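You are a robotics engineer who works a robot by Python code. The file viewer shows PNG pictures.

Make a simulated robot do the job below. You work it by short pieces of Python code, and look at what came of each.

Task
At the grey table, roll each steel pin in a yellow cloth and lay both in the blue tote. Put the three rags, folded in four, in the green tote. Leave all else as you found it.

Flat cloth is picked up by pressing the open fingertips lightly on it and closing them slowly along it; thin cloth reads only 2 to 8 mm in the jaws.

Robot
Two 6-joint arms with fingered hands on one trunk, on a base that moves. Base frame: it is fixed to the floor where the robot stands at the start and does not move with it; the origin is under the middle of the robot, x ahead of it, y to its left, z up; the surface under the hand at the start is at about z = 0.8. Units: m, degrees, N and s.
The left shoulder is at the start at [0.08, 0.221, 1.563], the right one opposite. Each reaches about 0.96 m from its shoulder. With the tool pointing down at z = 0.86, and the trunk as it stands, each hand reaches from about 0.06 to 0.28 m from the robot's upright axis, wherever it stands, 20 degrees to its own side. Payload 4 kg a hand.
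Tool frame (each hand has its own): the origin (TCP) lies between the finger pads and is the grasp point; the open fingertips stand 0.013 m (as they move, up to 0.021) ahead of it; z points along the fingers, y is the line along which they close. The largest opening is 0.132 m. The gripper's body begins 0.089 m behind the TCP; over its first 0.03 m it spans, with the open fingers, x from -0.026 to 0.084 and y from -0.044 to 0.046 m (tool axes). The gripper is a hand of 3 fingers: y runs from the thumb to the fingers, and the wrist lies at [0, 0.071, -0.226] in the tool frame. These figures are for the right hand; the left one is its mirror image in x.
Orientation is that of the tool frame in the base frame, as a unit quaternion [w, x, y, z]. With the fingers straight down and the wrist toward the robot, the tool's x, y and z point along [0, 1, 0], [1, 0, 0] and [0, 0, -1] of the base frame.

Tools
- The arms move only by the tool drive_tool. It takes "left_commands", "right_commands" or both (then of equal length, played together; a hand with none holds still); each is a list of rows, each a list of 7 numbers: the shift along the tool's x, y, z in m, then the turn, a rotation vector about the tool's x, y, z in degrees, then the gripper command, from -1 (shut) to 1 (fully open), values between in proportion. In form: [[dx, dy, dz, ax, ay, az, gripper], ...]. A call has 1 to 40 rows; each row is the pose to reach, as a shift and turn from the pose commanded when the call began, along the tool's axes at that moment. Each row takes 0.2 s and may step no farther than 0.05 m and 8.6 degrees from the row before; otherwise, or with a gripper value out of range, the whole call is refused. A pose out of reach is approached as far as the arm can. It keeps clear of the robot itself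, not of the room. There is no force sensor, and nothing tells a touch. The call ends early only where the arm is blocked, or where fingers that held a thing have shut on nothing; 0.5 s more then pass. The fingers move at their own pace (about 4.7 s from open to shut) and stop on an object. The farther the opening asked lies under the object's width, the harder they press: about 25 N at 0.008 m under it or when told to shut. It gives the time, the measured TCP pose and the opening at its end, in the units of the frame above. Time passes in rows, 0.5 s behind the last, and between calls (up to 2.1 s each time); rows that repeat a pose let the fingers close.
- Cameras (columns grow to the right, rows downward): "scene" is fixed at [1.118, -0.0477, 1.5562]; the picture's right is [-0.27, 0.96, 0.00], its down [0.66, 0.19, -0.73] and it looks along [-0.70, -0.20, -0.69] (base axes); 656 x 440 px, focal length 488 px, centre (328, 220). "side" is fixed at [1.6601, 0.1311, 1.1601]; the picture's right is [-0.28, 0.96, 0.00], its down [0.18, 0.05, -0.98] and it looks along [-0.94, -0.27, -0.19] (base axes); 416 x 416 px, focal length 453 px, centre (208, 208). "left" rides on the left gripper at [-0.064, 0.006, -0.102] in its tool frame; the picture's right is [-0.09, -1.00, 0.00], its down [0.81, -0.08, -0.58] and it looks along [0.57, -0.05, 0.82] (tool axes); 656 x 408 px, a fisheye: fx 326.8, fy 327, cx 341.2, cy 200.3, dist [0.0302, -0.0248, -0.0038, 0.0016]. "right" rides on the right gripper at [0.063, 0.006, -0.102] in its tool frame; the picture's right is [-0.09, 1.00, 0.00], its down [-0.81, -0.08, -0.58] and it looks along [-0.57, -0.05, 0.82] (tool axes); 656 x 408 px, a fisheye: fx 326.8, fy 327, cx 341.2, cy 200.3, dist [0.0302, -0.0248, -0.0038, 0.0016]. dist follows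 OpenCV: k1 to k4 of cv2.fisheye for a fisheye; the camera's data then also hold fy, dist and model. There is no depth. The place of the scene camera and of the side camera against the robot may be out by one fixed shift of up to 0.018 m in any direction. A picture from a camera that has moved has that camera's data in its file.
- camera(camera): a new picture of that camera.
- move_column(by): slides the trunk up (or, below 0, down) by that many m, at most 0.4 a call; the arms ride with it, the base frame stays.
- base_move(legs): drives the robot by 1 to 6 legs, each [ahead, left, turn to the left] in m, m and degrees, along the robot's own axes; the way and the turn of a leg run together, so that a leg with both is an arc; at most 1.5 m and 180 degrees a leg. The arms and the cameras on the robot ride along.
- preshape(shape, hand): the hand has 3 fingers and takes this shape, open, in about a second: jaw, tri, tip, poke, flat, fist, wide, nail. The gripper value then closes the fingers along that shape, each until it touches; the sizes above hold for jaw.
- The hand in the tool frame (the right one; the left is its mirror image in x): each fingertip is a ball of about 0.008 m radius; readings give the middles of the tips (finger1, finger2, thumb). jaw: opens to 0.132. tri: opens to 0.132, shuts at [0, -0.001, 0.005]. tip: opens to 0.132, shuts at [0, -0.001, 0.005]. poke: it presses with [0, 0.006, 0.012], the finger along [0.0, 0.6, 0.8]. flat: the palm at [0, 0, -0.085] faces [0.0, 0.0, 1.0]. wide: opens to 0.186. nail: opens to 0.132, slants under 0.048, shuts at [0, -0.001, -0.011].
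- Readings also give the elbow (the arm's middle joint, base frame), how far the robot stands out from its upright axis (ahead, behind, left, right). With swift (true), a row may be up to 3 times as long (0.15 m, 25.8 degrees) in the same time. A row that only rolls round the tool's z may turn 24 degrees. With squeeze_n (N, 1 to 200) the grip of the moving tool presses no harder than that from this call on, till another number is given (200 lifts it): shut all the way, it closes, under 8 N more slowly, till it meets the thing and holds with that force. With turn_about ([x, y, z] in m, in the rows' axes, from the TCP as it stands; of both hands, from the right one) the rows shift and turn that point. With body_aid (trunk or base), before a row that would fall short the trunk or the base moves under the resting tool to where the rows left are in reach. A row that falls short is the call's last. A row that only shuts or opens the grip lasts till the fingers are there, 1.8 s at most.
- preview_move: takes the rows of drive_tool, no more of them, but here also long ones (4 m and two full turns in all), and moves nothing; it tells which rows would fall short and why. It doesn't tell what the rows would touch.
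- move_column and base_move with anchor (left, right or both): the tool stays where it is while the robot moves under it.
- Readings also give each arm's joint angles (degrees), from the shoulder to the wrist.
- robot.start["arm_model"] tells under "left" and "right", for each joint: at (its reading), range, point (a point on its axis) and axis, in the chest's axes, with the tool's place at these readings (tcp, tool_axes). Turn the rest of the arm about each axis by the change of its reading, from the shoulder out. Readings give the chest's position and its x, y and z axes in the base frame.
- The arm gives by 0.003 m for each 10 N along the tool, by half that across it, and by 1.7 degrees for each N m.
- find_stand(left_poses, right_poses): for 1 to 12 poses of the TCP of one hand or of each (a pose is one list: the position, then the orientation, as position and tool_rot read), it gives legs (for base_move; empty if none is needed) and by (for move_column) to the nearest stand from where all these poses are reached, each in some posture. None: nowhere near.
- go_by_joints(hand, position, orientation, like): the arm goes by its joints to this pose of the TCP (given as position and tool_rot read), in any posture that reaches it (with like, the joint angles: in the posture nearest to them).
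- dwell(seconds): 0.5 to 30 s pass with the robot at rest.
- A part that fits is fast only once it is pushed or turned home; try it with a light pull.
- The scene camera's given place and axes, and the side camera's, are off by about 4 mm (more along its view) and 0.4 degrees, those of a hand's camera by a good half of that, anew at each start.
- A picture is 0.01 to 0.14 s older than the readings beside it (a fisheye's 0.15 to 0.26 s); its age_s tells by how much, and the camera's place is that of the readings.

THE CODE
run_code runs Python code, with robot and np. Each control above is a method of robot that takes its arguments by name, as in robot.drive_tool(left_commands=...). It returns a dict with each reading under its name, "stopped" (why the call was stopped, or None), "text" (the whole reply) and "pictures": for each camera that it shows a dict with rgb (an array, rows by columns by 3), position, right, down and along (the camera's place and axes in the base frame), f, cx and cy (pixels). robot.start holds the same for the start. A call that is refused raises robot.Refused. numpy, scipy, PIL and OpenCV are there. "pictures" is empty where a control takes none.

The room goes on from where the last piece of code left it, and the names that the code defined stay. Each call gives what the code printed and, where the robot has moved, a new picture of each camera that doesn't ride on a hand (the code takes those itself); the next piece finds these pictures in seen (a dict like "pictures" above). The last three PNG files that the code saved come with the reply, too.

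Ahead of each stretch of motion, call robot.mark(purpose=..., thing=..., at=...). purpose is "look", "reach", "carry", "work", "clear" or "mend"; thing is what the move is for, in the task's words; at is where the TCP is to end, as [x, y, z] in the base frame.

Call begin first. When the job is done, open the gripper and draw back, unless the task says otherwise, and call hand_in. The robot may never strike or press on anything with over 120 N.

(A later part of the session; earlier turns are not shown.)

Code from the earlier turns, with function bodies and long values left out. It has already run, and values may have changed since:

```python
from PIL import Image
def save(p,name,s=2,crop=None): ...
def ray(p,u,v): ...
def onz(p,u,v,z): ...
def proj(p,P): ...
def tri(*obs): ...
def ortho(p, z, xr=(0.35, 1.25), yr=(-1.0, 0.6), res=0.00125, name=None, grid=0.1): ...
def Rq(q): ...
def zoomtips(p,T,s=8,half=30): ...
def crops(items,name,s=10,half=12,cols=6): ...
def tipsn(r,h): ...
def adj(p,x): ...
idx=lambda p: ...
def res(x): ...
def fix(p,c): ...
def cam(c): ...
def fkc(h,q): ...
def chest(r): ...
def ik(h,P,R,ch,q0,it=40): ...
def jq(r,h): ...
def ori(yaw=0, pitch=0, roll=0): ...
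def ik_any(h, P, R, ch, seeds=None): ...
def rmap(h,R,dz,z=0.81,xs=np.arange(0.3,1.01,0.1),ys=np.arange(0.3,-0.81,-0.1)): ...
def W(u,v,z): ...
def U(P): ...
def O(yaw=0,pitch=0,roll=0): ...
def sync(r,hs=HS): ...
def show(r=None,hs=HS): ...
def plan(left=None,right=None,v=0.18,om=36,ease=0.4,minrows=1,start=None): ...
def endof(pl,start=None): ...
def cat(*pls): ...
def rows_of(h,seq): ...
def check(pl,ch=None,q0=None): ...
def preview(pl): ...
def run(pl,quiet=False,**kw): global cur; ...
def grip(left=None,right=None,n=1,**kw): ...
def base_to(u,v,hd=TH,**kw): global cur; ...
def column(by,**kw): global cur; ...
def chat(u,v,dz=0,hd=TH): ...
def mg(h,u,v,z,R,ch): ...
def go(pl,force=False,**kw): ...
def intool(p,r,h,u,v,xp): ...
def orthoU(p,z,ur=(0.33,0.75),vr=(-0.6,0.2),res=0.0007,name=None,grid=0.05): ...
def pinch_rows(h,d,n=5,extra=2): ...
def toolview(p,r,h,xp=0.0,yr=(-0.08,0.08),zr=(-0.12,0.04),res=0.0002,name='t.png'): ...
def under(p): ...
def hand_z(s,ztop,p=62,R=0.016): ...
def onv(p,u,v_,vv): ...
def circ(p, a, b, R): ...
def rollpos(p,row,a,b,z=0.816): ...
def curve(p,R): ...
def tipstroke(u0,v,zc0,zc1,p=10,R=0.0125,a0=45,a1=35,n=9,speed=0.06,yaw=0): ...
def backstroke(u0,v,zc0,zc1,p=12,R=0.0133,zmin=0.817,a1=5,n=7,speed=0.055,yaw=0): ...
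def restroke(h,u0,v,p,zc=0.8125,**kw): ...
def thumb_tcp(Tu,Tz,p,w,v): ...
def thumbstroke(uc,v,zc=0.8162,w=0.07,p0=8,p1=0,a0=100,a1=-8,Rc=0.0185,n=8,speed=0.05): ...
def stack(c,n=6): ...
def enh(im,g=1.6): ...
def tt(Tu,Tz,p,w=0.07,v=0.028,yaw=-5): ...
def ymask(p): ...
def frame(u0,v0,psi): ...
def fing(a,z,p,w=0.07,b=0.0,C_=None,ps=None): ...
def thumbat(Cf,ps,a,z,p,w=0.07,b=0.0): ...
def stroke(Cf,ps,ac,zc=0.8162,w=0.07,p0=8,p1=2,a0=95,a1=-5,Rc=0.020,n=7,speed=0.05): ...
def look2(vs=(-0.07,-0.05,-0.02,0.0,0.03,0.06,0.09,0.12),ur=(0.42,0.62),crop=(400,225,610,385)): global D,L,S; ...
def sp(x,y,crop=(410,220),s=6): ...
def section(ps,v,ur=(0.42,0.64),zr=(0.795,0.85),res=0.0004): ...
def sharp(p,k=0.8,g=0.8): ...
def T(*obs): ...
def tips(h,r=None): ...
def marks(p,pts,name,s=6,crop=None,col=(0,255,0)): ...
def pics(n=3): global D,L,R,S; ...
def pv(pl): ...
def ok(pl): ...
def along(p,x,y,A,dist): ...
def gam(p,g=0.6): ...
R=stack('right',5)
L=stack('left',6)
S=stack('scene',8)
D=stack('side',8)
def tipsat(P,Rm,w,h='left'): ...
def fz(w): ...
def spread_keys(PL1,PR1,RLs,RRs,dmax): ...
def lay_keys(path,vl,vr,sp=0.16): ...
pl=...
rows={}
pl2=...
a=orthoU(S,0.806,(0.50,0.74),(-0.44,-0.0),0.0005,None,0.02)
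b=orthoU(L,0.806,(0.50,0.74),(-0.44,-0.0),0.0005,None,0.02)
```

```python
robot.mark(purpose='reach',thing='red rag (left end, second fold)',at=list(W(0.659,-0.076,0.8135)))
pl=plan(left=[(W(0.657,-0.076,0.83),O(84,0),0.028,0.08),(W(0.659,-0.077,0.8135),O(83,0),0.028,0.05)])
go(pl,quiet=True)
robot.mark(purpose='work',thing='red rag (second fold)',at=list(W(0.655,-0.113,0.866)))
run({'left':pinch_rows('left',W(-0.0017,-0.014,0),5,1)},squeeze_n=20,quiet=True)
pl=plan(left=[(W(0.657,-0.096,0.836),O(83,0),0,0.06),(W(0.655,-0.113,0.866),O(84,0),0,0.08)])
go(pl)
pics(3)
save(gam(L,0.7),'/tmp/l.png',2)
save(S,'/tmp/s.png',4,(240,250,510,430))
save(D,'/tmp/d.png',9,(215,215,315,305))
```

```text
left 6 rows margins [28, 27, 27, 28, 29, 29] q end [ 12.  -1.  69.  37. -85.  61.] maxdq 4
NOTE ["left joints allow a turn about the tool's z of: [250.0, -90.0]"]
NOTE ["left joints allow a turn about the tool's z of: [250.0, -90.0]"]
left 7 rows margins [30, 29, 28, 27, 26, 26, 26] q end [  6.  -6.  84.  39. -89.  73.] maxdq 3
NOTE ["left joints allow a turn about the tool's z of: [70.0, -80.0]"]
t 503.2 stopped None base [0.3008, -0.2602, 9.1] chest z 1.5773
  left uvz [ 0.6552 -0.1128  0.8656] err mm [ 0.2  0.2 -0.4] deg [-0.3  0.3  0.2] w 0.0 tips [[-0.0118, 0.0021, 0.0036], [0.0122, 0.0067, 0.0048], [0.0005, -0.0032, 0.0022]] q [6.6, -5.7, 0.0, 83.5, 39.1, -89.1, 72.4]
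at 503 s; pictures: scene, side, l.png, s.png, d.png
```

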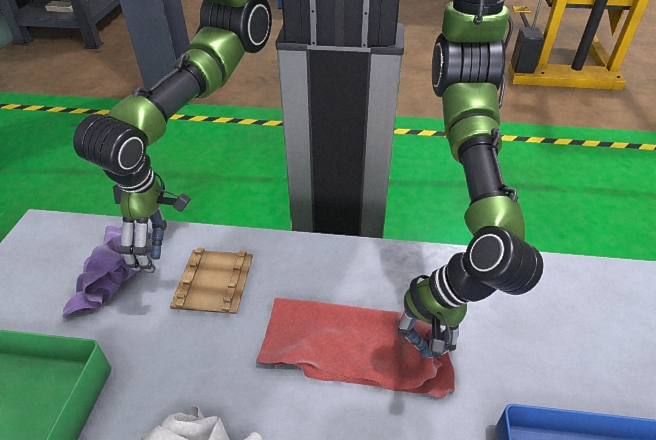

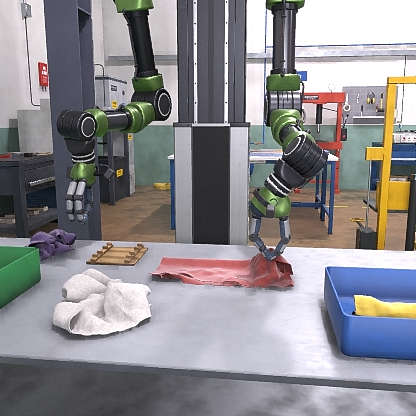

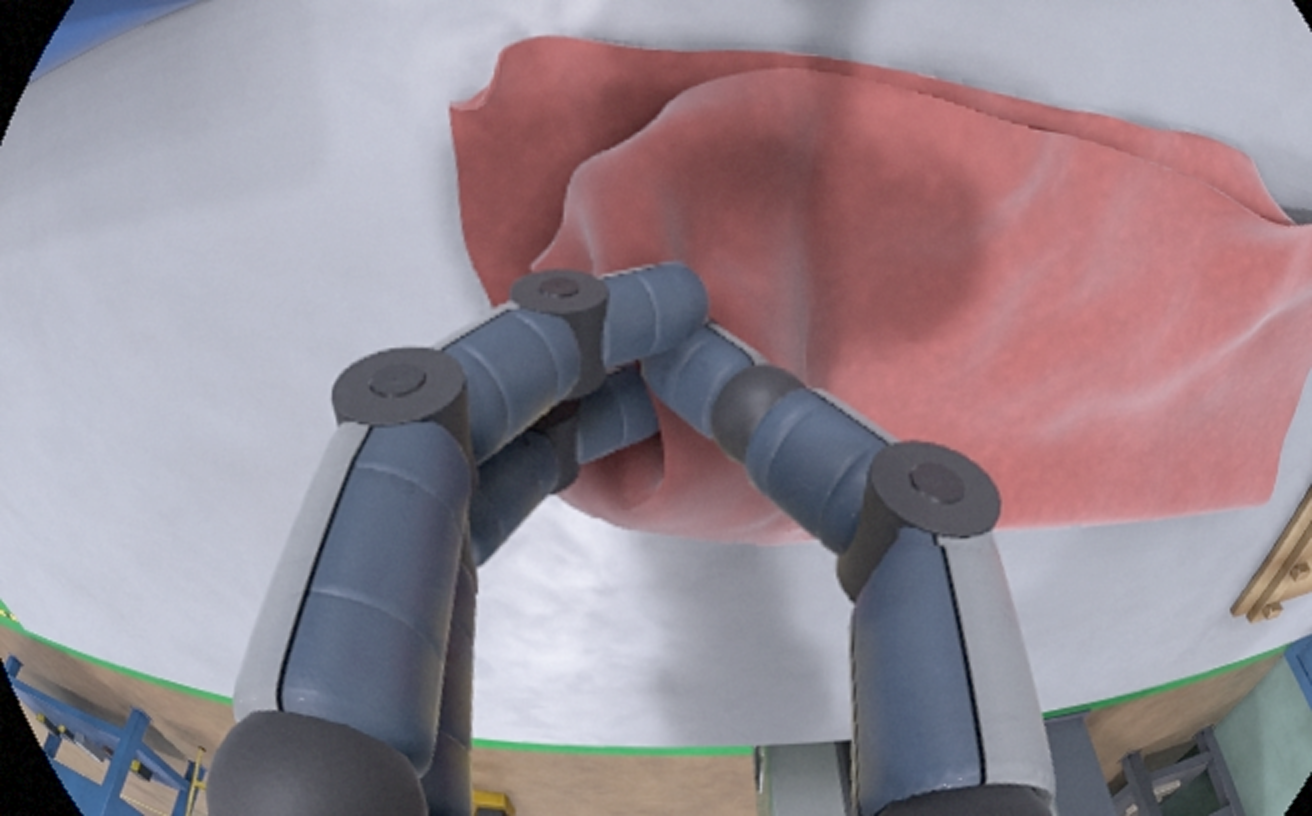

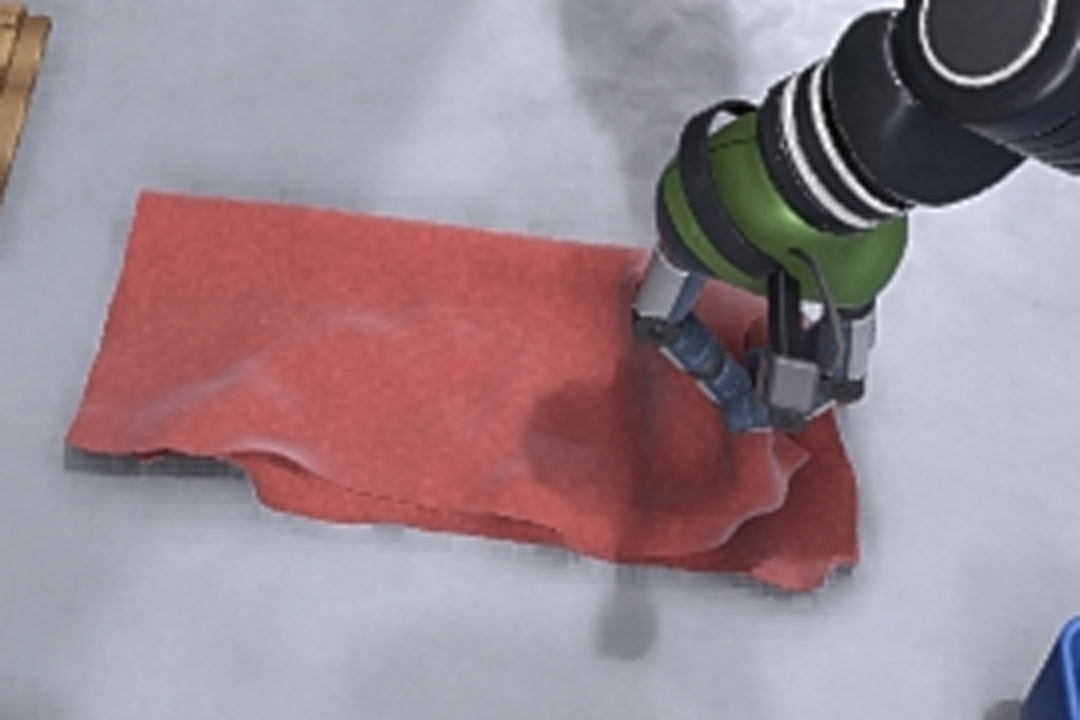

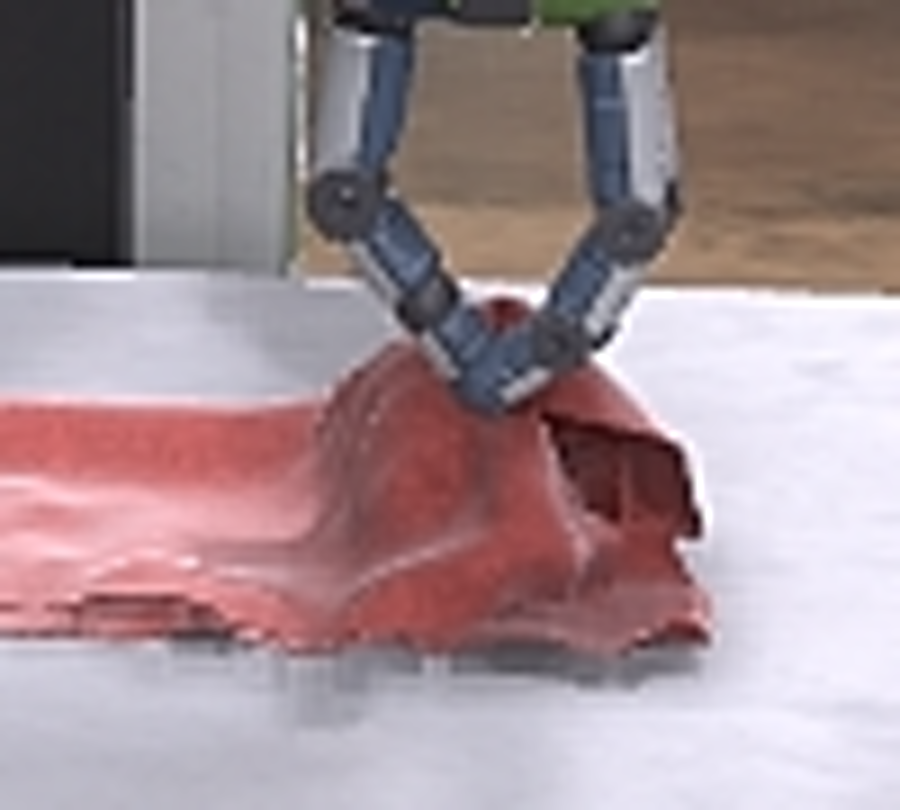

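```python
print([U(onz(L,a/2,b/2,0.802)).round(4).tolist() for a,b in ((452,107),(457,190),(466,250),(490,303))])
robot.mark(purpose='mend',thing='red rag (left end, lower layer missed)',at=list(W(0.655,-0.075,0.826)))
pl=plan(left=[(W(0.657,-0.095,0.84),O(83,0),0,0.09),(W(0.657,-0.089,0.823),O(83,0),0,0.07)])
pl['left']+=[(W(0.657+0.0003*i,-0.089+0.0033*i,0.823),O(83,-0.6*i),0.042) for i in range(1,6)]
go(pl)
pics(3)
save(gam(L,0.7),'/tmp/l.png',2)
save(D,'/tmp/d.png',9,(215,215,315,305))
a=orthoU(S,0.803,(0.55,0.74),(-0.18,-0.0),0.0003,None,0.02);b=orthoU(L,0.803,(0.55,0.74),(-0.18,-0.0),0.0003,None,0.02)
Image.fromarray(np.hstack([a,b])).save('/tmp/o.png');print(U(tips('left')).round(4))
```

```text
[[0.6944, -0.0566, 0.802], [0.6718, -0.055, 0.802], [0.6542, -0.0549, 0.802], [0.6375, -0.0594, 0.802]]
left 11 rows margins [26, 26, 27, 28, 28, 29, 28, 27, 27, 26, 25] q end [ 15.  -0.  70.  39. -89.  60.] maxdq 3
NOTE ["left joints allow a turn about the tool's z of: [250.0, -90.0]"]
t 505.9 stopped None base [0.3008, -0.2602, 9.1] chest z 1.5773
  left uvz [ 0.6586 -0.0717  0.8226] err mm [ 0.1  0.8 -0.4] deg [-0.1  0.1 -0.1] w 0.0418 tips [[-0.012, 0.0292, 0.005], [0.0112, 0.0291, 0.0038], [0.0, -0.03, 0.0039]] q [15.1, -0.2, 0.0, 69.3, 39.1, -89.1, 59.5]
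[[ 0.674  -0.0445  0.816 ]
 [ 0.651  -0.0417  0.8172]
 [ 0.6549 -0.1016  0.8203]]
at 506 s; pictures: scene, side, l.png, d.png, o.png
```

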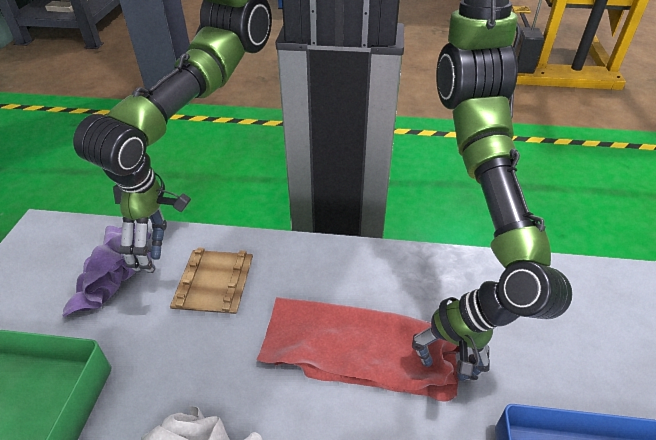

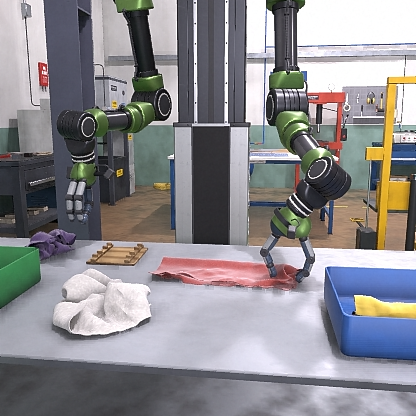

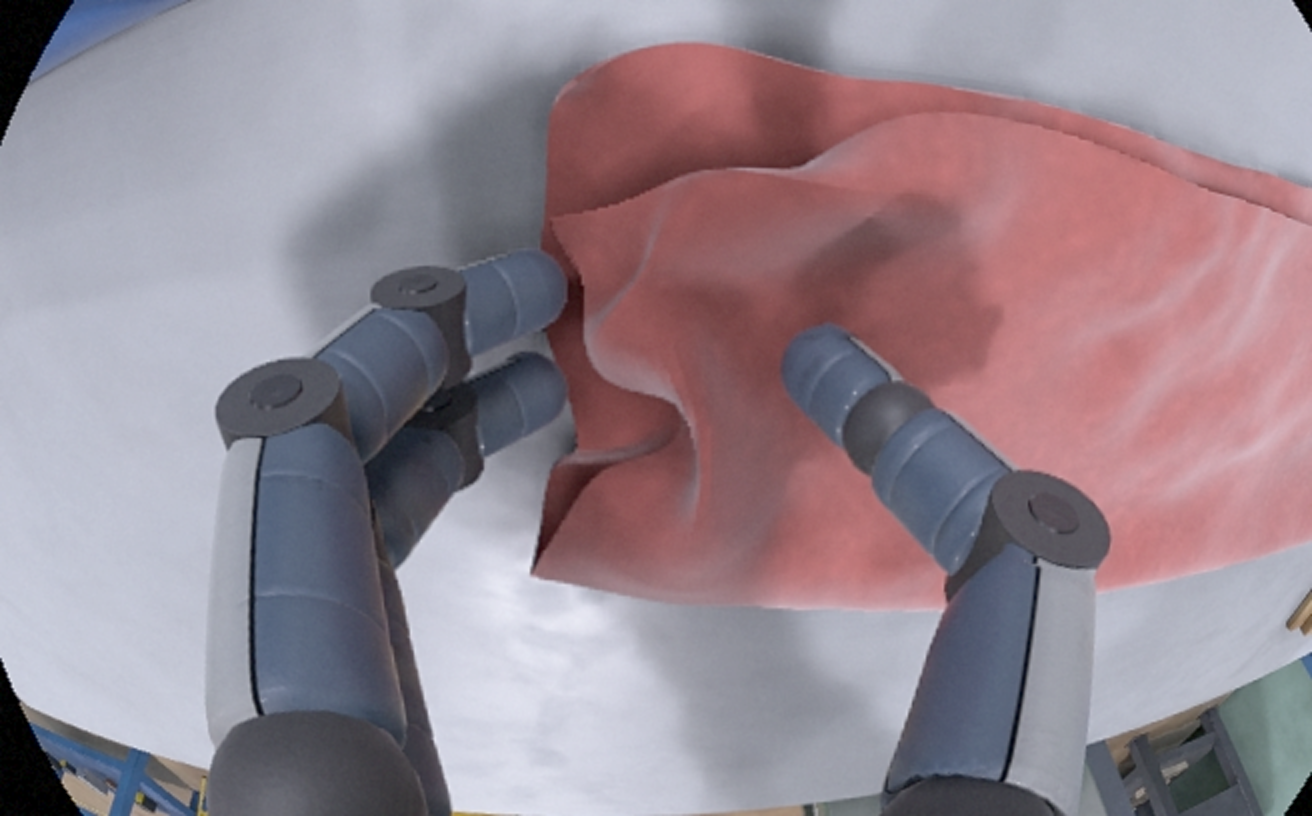

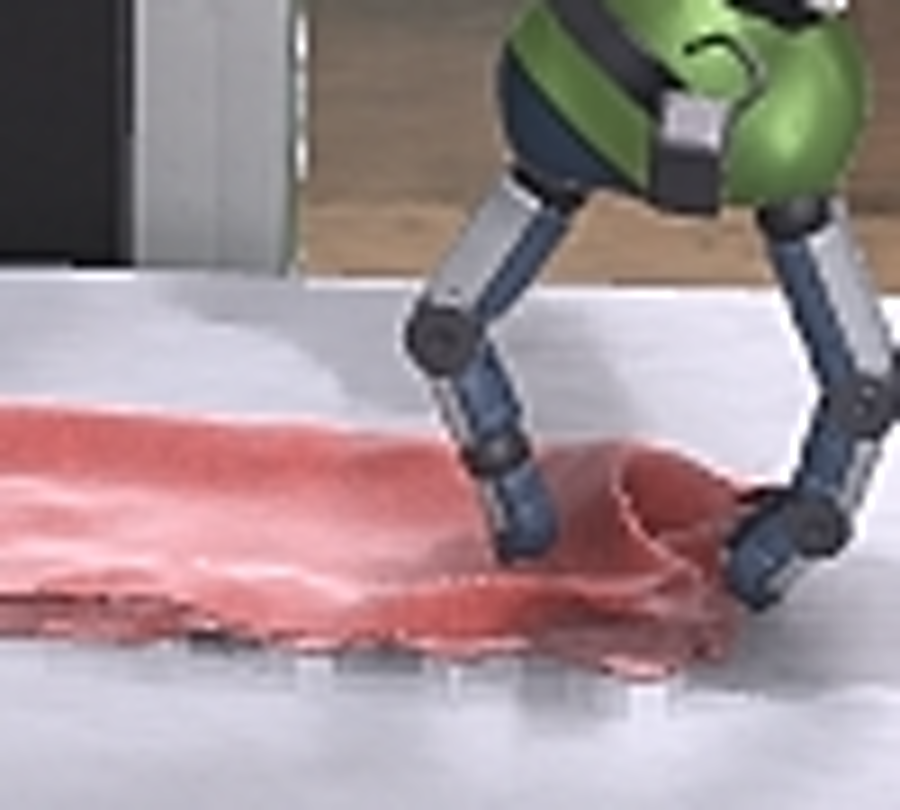

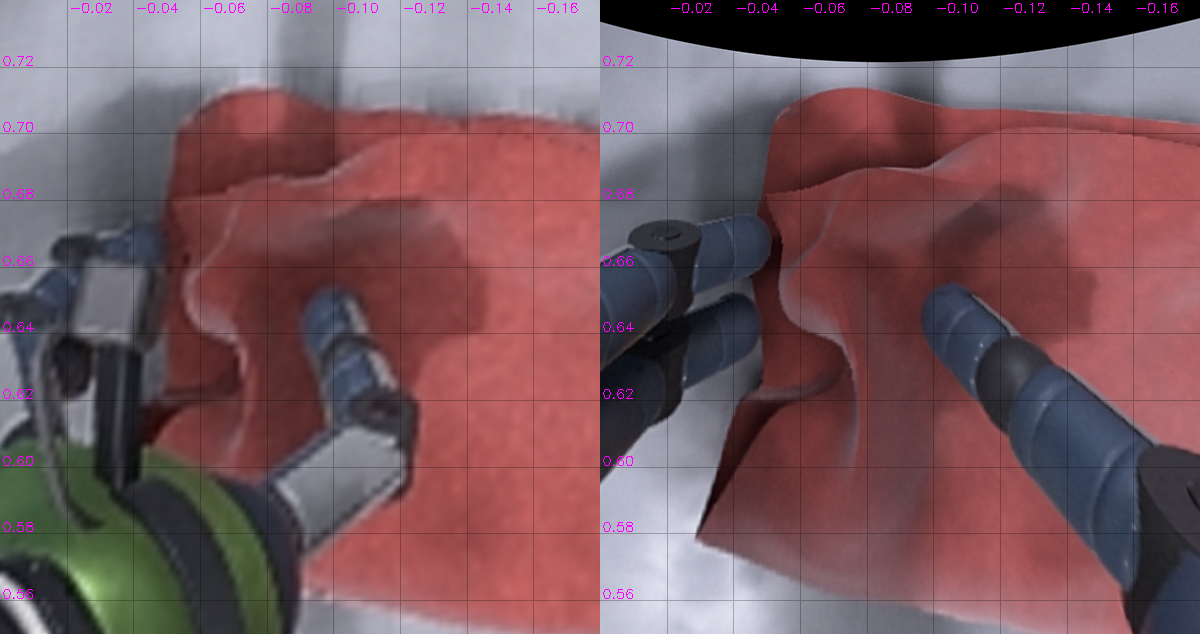

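```python
robot.mark(purpose='mend',thing='red rag (left end, second fold)',at=list(W(0.660,-0.0765,0.813)))
Rm=O(85,-2);P=W(0.660,-0.0765,0.813)
rows=[(W(0.6595,-0.074,0.8205),O(84,-2.5),0.035),(W(0.660,-0.076,0.816),Rm,0.035),(P,Rm,0.035),(P,Rm,0.035)]
go({'left':rows},quiet=True)
run({'left':pinch_rows('left',W(-0.0015,-0.018,-0.0005),6,1)},squeeze_n=20)
L0=stack('left',2)
robot.mark(purpose='work',thing='red rag (second fold)',at=list(W(0.655,-0.113,0.866)))
pl=plan(left=[(W(0.658,-0.099,0.836),O(85,0),0,0.06),(W(0.656,-0.115,0.866),O(85,0),0,0.08)])
go(pl)
pics(3)
Image.fromarray(np.vstack([gam(L0,0.7),gam(L,0.7)])).resize((1312,1632)).save('/tmp/lr.png')
save(S,'/tmp/s.png',4,(240,250,510,430))
save(D,'/tmp/d.png',9,(215,215,315,305))
```

```text
left 4 rows margins [27, 29, 29, 29] q end [ 14.  -0.  68.  39. -85.  61.] maxdq 2
NOTE ["left joints allow a turn about the tool's z of: [250.0, -90.0]"]
NOTE ["left joints allow a turn about the tool's z of: [260.0, -90.0]"]
t 509.3 stopped None base [0.3008, -0.2602, 9.1] chest z 1.5773
  left uvz [ 0.6597 -0.0936  0.8156] err mm [1.2 0.9 3.1] deg [ 0.  -0.1  0.1] w 0.0 tips [[-0.0117, 0.0084, 0.0052], [0.0115, 0.0088, 0.0045], [0.0005, -0.0056, 0.0045]] q [10.9, -1.0, 0.0, 69.1, 40.1, -84.0, 63.4]
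left 7 rows margins [31, 30, 29, 28, 27, 27, 26] q end [  6.  -6.  84.  39. -88.  74.] maxdq 3
NOTE ["left joints allow a turn about the tool's z of: [70.0, -80.0]"]
t 511.2 stopped None base [0.3008, -0.2602, 9.1] chest z 1.5773
  left uvz [ 0.6559 -0.1142  0.8656] err mm [-0.1  0.8 -0.4] deg [-0.2  0.1  0.1] w 0.0 tips [[-0.0118, 0.0077, 0.0049], [0.0115, 0.0088, 0.0045], [0.0007, -0.0053, 0.0032]] q [6.3, -5.8, 0.0, 83.7, 39.2, -88.3, 73.2]
at 511 s; pictures: scene, side, lr.png, s.png, d.png
```

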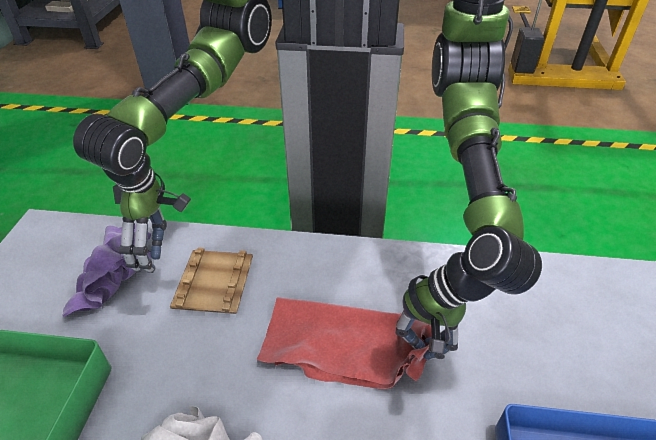

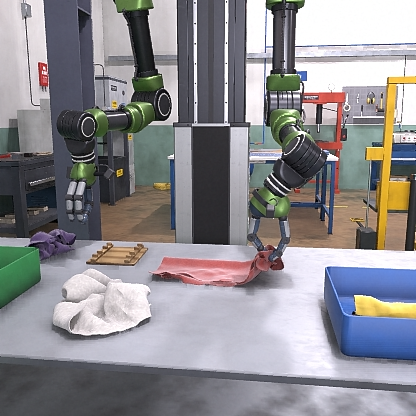

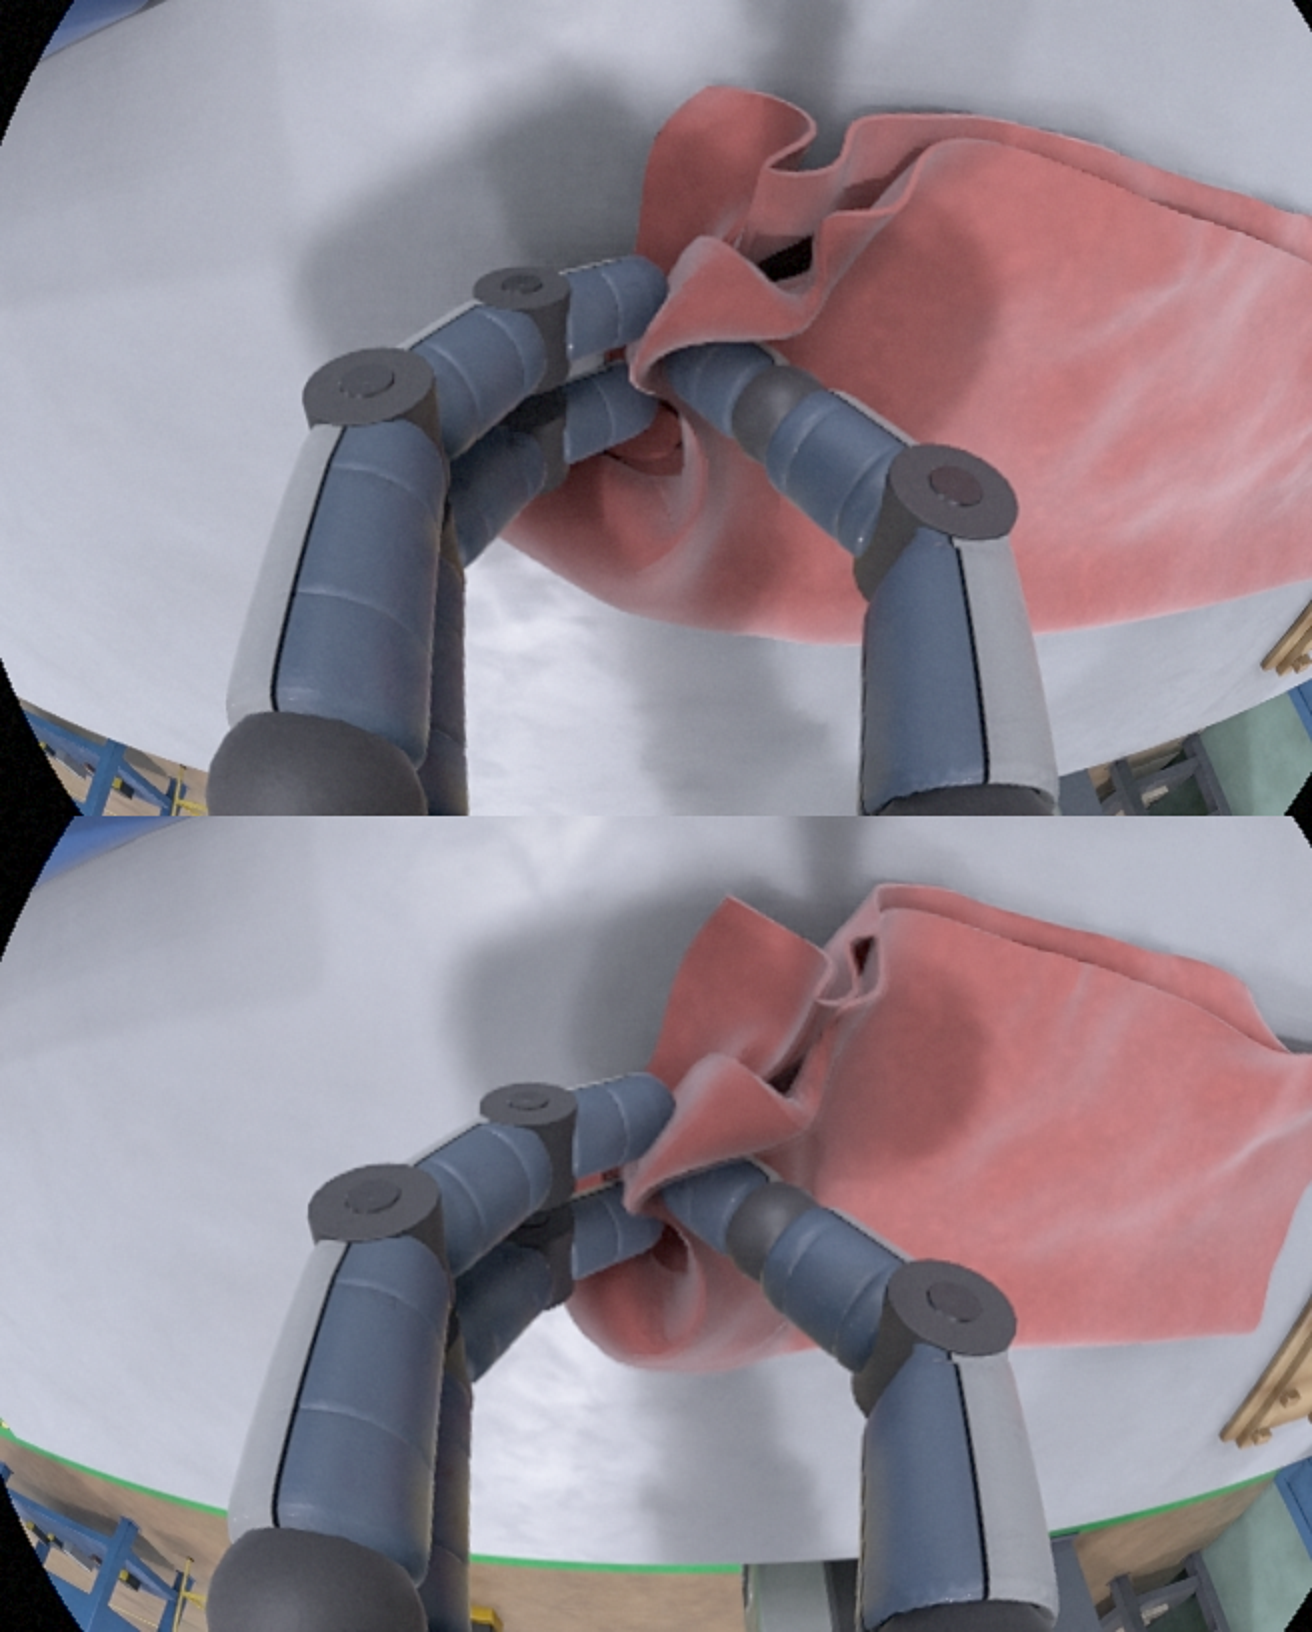

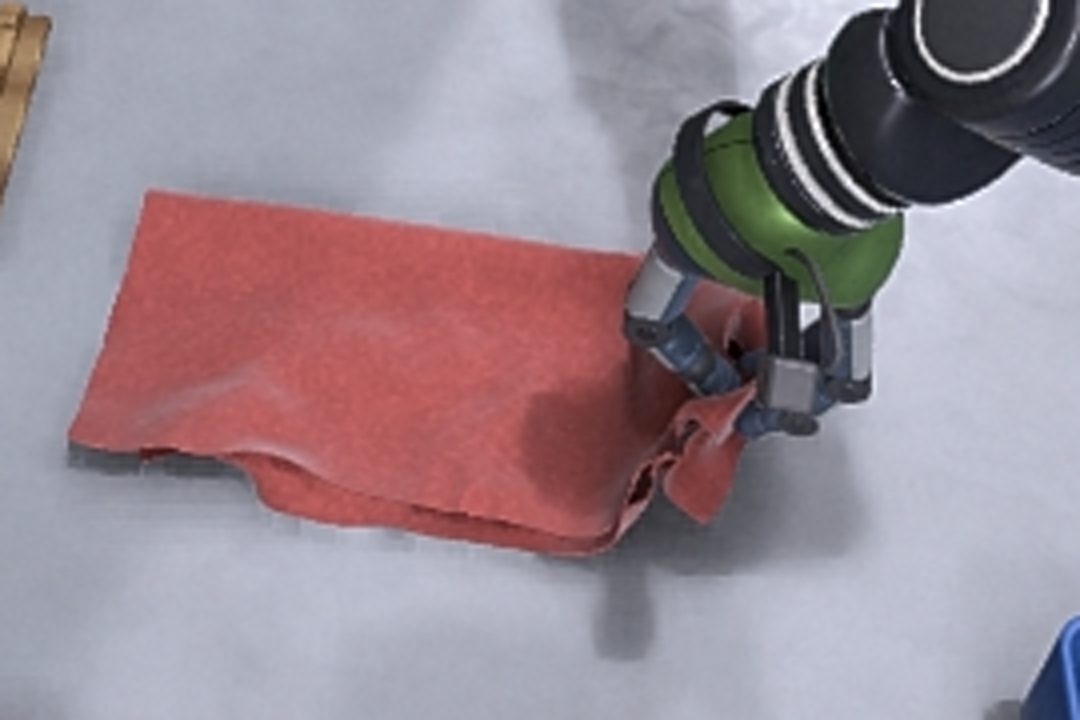

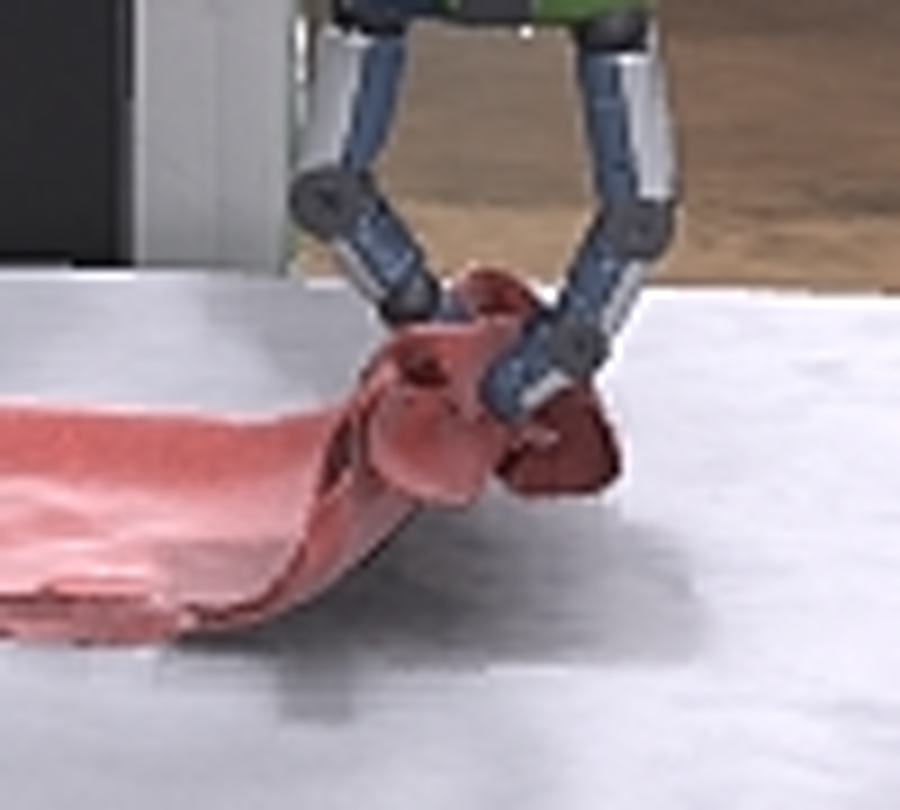

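```python
robot.mark(purpose='work',thing='red rag (second fold)',at=list(W(0.639,-0.336,0.84)))
pl=plan(left=[(W(0.652,-0.155,0.903),O(86,0),0,0.12),(W(0.647,-0.218,0.92),O(88,0),0,0.12),(W(0.642,-0.28,0.902),O(89,0),0,0.12),(W(0.640,-0.322,0.865),O(90,0),0,0.12),(W(0.639,-0.336,0.84),O(90,0),0,0.08)])
go(pl)
pics(3)
save(gam(L,0.8),'/tmp/l.png',2)
save(S,'/tmp/s.png',5,(220,260,400,410))
save(D,'/tmp/d.png',8,(130,220,260,305))
```

```text
left 14 rows margins [26, 26, 26, 28, 30, 33, 36, 40, 44, 48, 52, 55, 57, 57] q end [-32.  -0.  73.  41. -57. 104.] maxdq 5
NOTE ["left joints allow a turn about the tool's z of: [300.0, -40.0]"]
t 514.6 stopped None base [0.3008, -0.2602, 9.1] chest z 1.5773
  left uvz [ 0.6392 -0.3358  0.84  ] err mm [0.2 0.2 0. ] deg [-0.1  0.  -0.2] w 0.0 tips [[-0.0118, 0.0077, 0.0049], [0.0115, 0.0088, 0.0045], [0.0007, -0.0053, 0.0032]] q [-31.8, -0.4, 0.0, 73.4, 41.0, -57.2, 103.0]
at 515 s; pictures: scene, side, l.png, s.png, d.png
```

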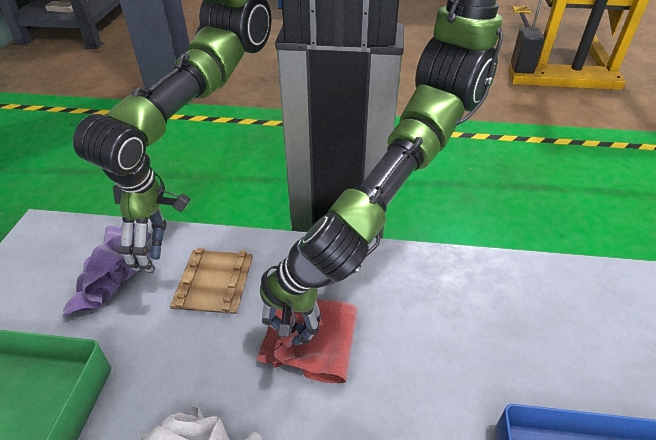

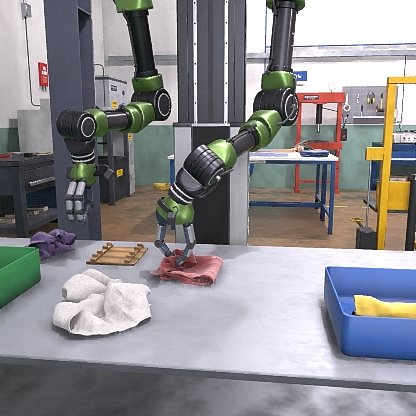

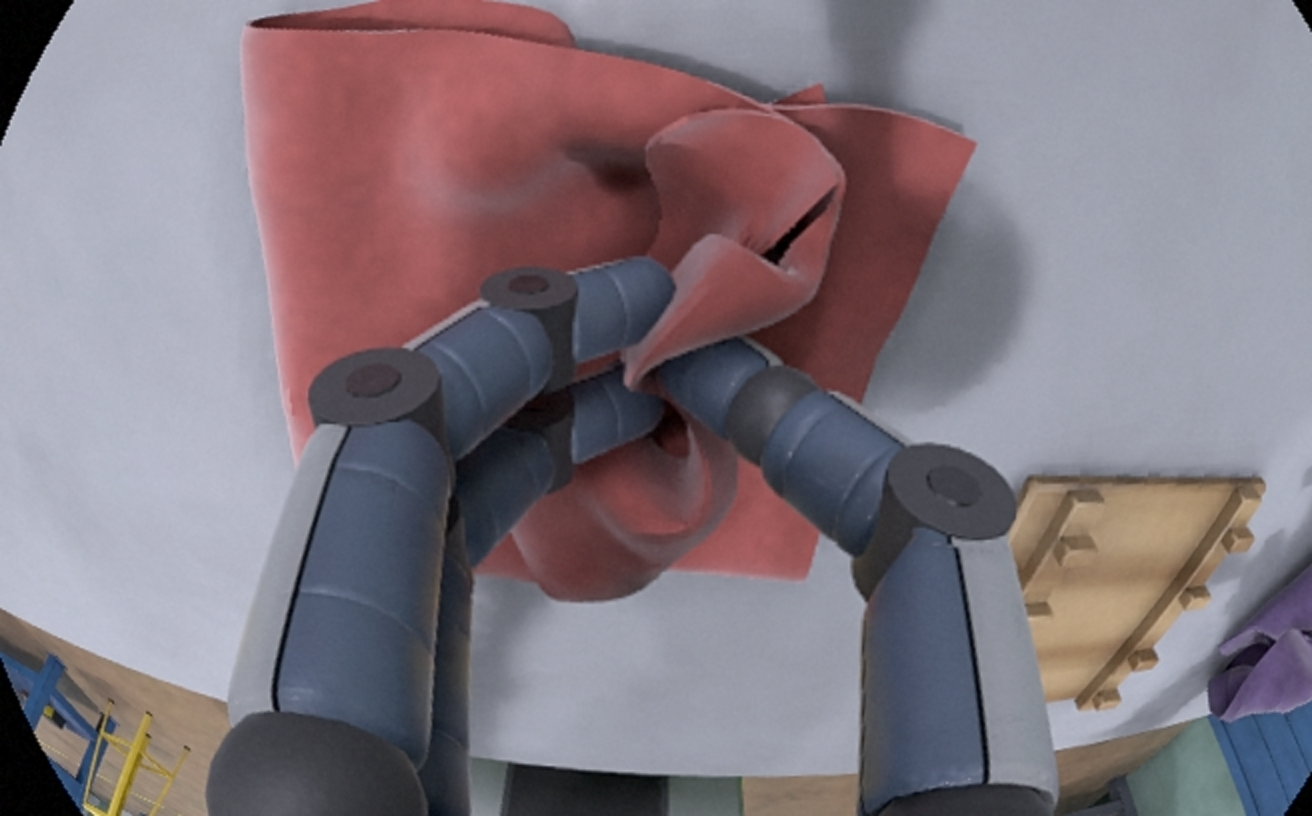

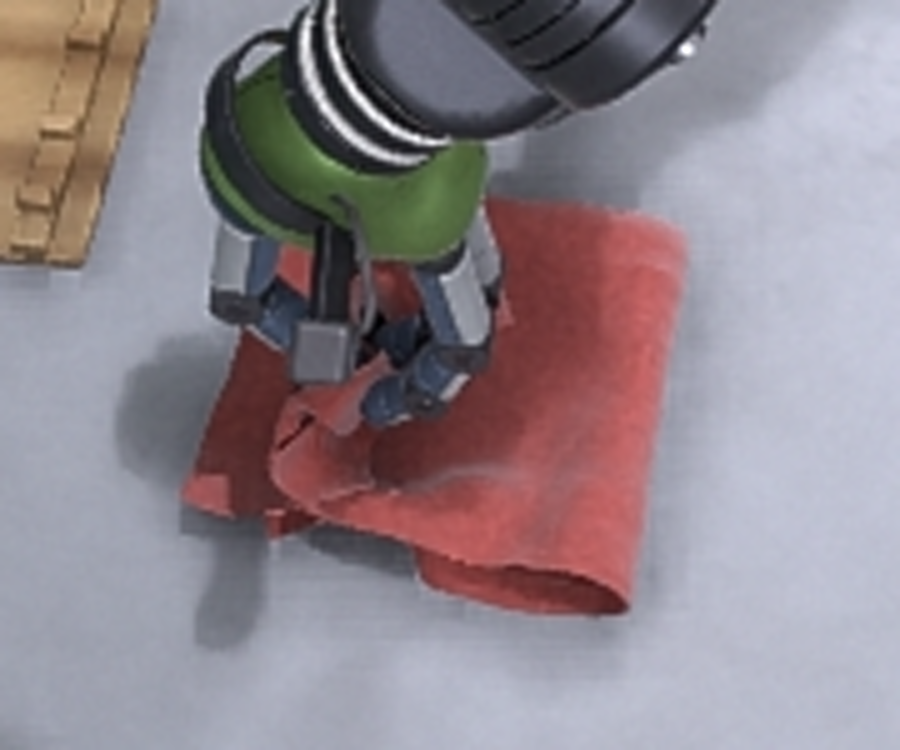

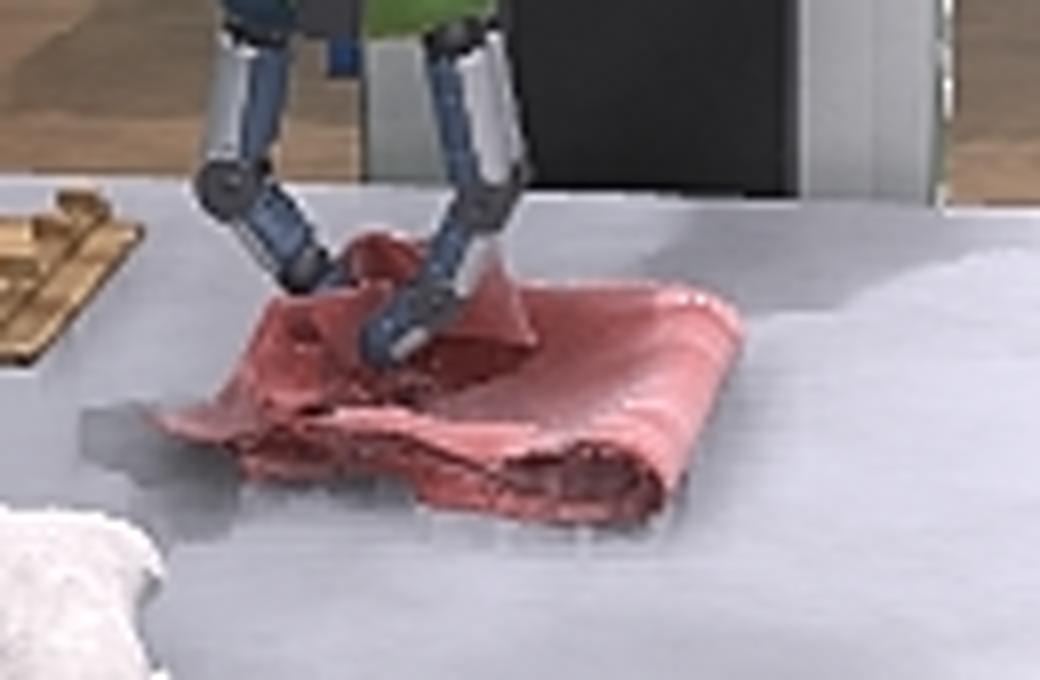

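```python
robot.mark(purpose='work',thing='red rag (second fold)',at=list(W(0.637,-0.322,0.836)))
k=[(-0.331,0.838,0.0),(-0.327,0.837,0.04),(-0.324,0.836,0.04),(-0.322,0.836,0.04),(-0.322,0.836,0.04),(-0.322,0.836,0.04)]
go({'left':[(W(0.638,v,z),O(90,0),w) for v,z,w in k]})
pics(3)
save(gam(L,0.8),'/tmp/l.png',2)
save(S,'/tmp/s.png',5,(220,260,400,410))
save(D,'/tmp/d.png',8,(130,220,260,305))
```

```text
left 6 rows margins [57, 57, 57, 57, 57, 57] q end [-30.  -1.  74.  41. -58. 102.] maxdq 1
NOTE ["left joints allow a turn about the tool's z of: [300.0, -40.0]"]
t 515.8 stopped None base [0.3008, -0.2602, 9.1] chest z 1.5773
  left uvz [ 0.6378 -0.3214  0.8356] err mm [-0.2  0.6 -0.4] deg [-0.1  0.  -0.2] w 0.0414 tips [[-0.0123, 0.0275, 0.0046], [0.0118, 0.0287, 0.0043], [-0.0002, -0.0308, 0.0044]] q [-29.8, -1.4, 0.0, 73.7, 41.6, -57.9, 100.7]
at 516 s; pictures: scene, side, l.png, s.png, d.png
```

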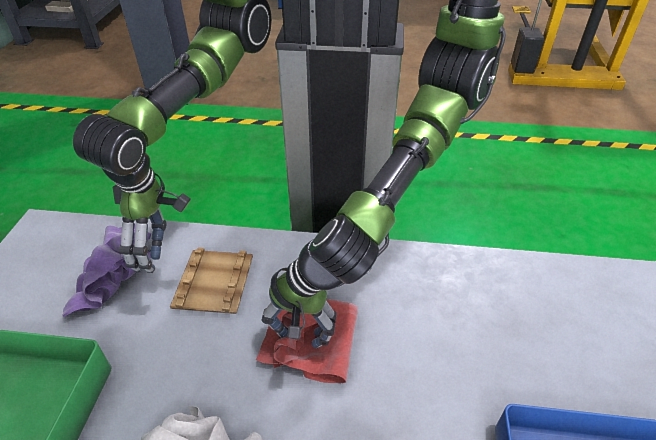

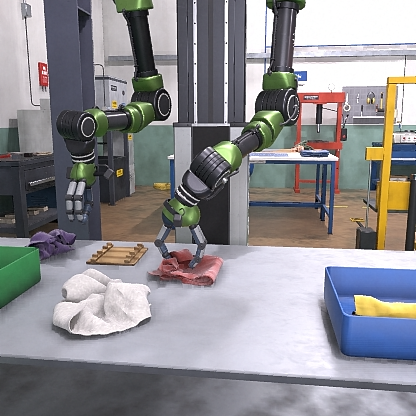

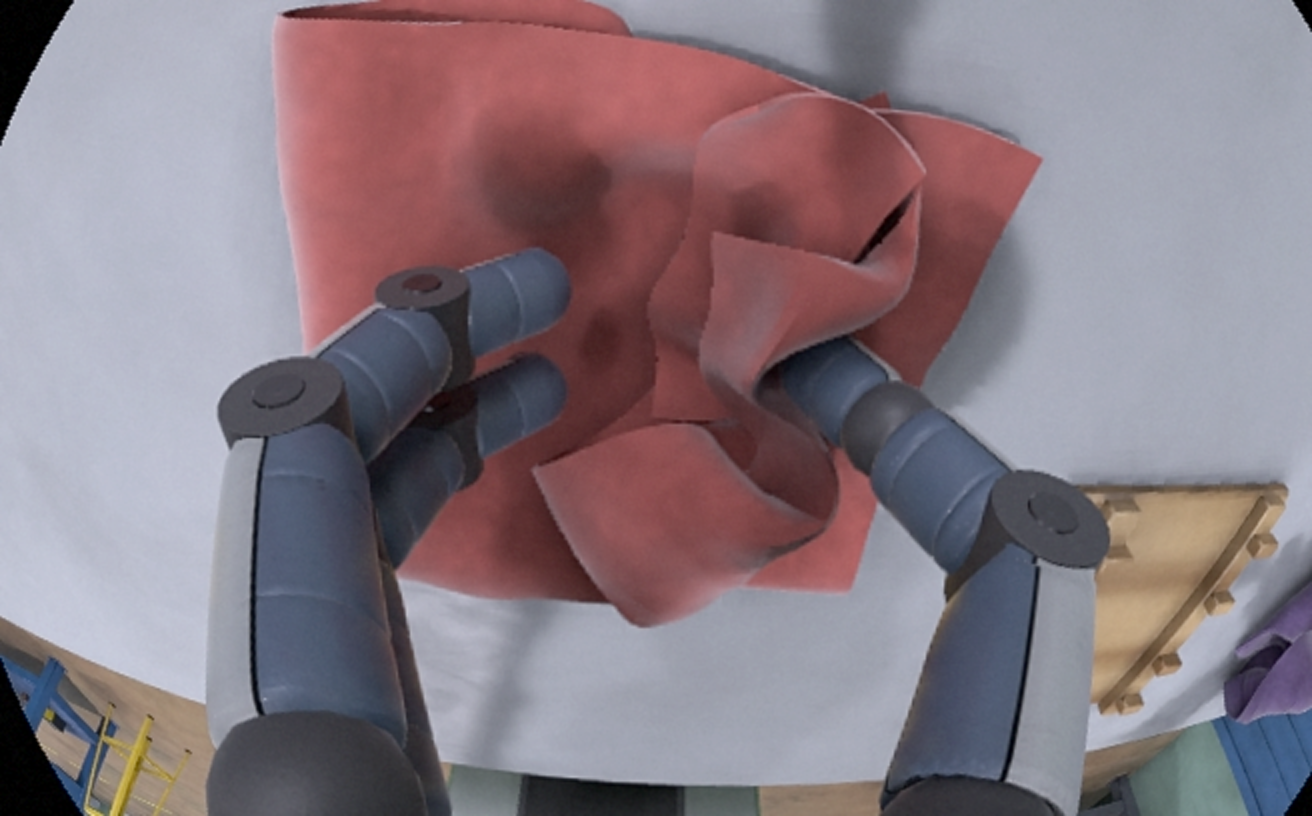

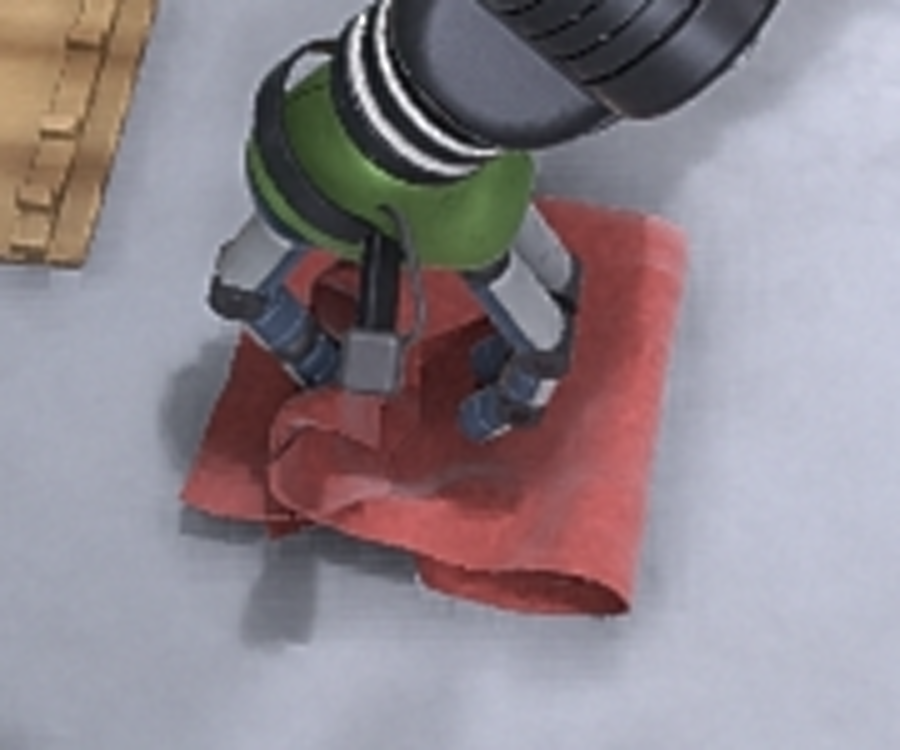

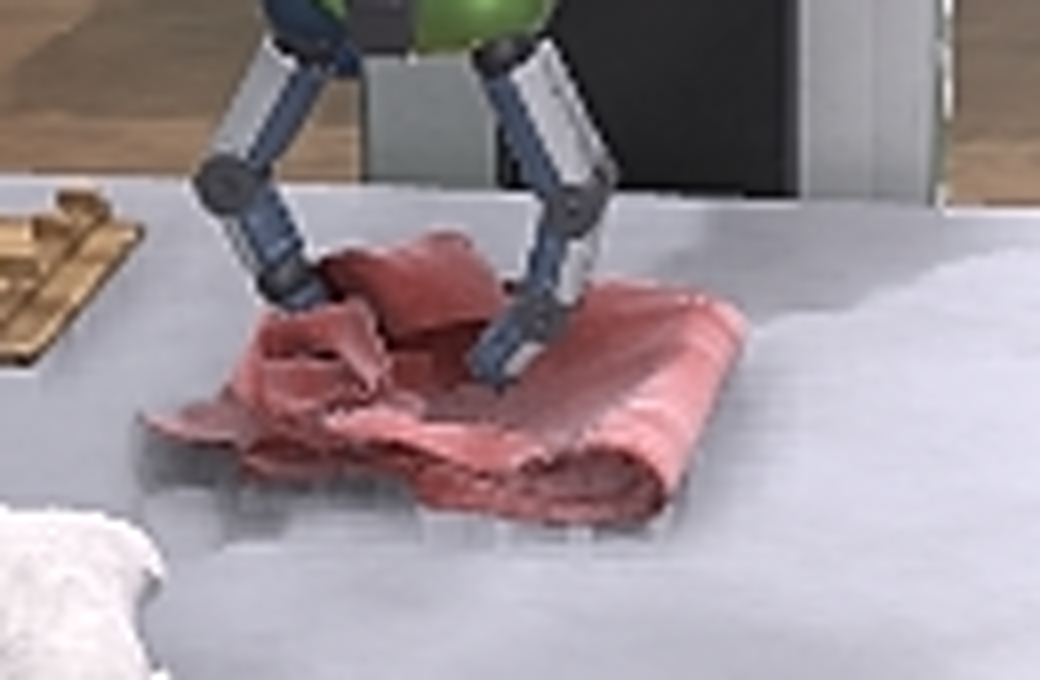

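```python
k=[(-0.327,0.837),(-0.332,0.838),(-0.337,0.838),(-0.342,0.838),(-0.345,0.838),(-0.345,0.838),(-0.345,0.838)]
go({'left':[(W(0.638,v,z),O(90,-1.0*min(i+1,5)),0.09) for i,(v,z) in enumerate(k)]})
pics(4)
save(gam(L,0.8),'/tmp/l.png',2)
save(S,'/tmp/s.png',5,(220,260,400,410))
save(D,'/tmp/d.png',12,(135,235,225,295));print(U(tips('left')).round(4))
```

```text
left 7 rows margins [57, 57, 58, 58, 59, 59, 59] q end [-31.  -1.  72.  48. -56.  98.] maxdq 1
NOTE ["left joints allow a turn about the tool's z of: [300.0, -40.0]"]
t 517.3 stopped None base [0.3008, -0.2602, 9.1] chest z 1.5773
  left uvz [ 0.6385 -0.3447  0.8382] err mm [0.5 0.3 0.2] deg [ 0.2 -0.1 -0.2] w 0.0889 tips [[-0.0123, 0.052, 0.0058], [0.0122, 0.0527, 0.0054], [0.0001, -0.0542, 0.0037]] q [-30.5, -0.7, 0.0, 72.2, 47.5, -56.0, 97.5]
[[ 0.651  -0.2934  0.8281]
 [ 0.6265 -0.2926  0.8284]
 [ 0.6382 -0.3991  0.8391]]
at 517 s; pictures: scene, side, l.png, s.png, d.png
```

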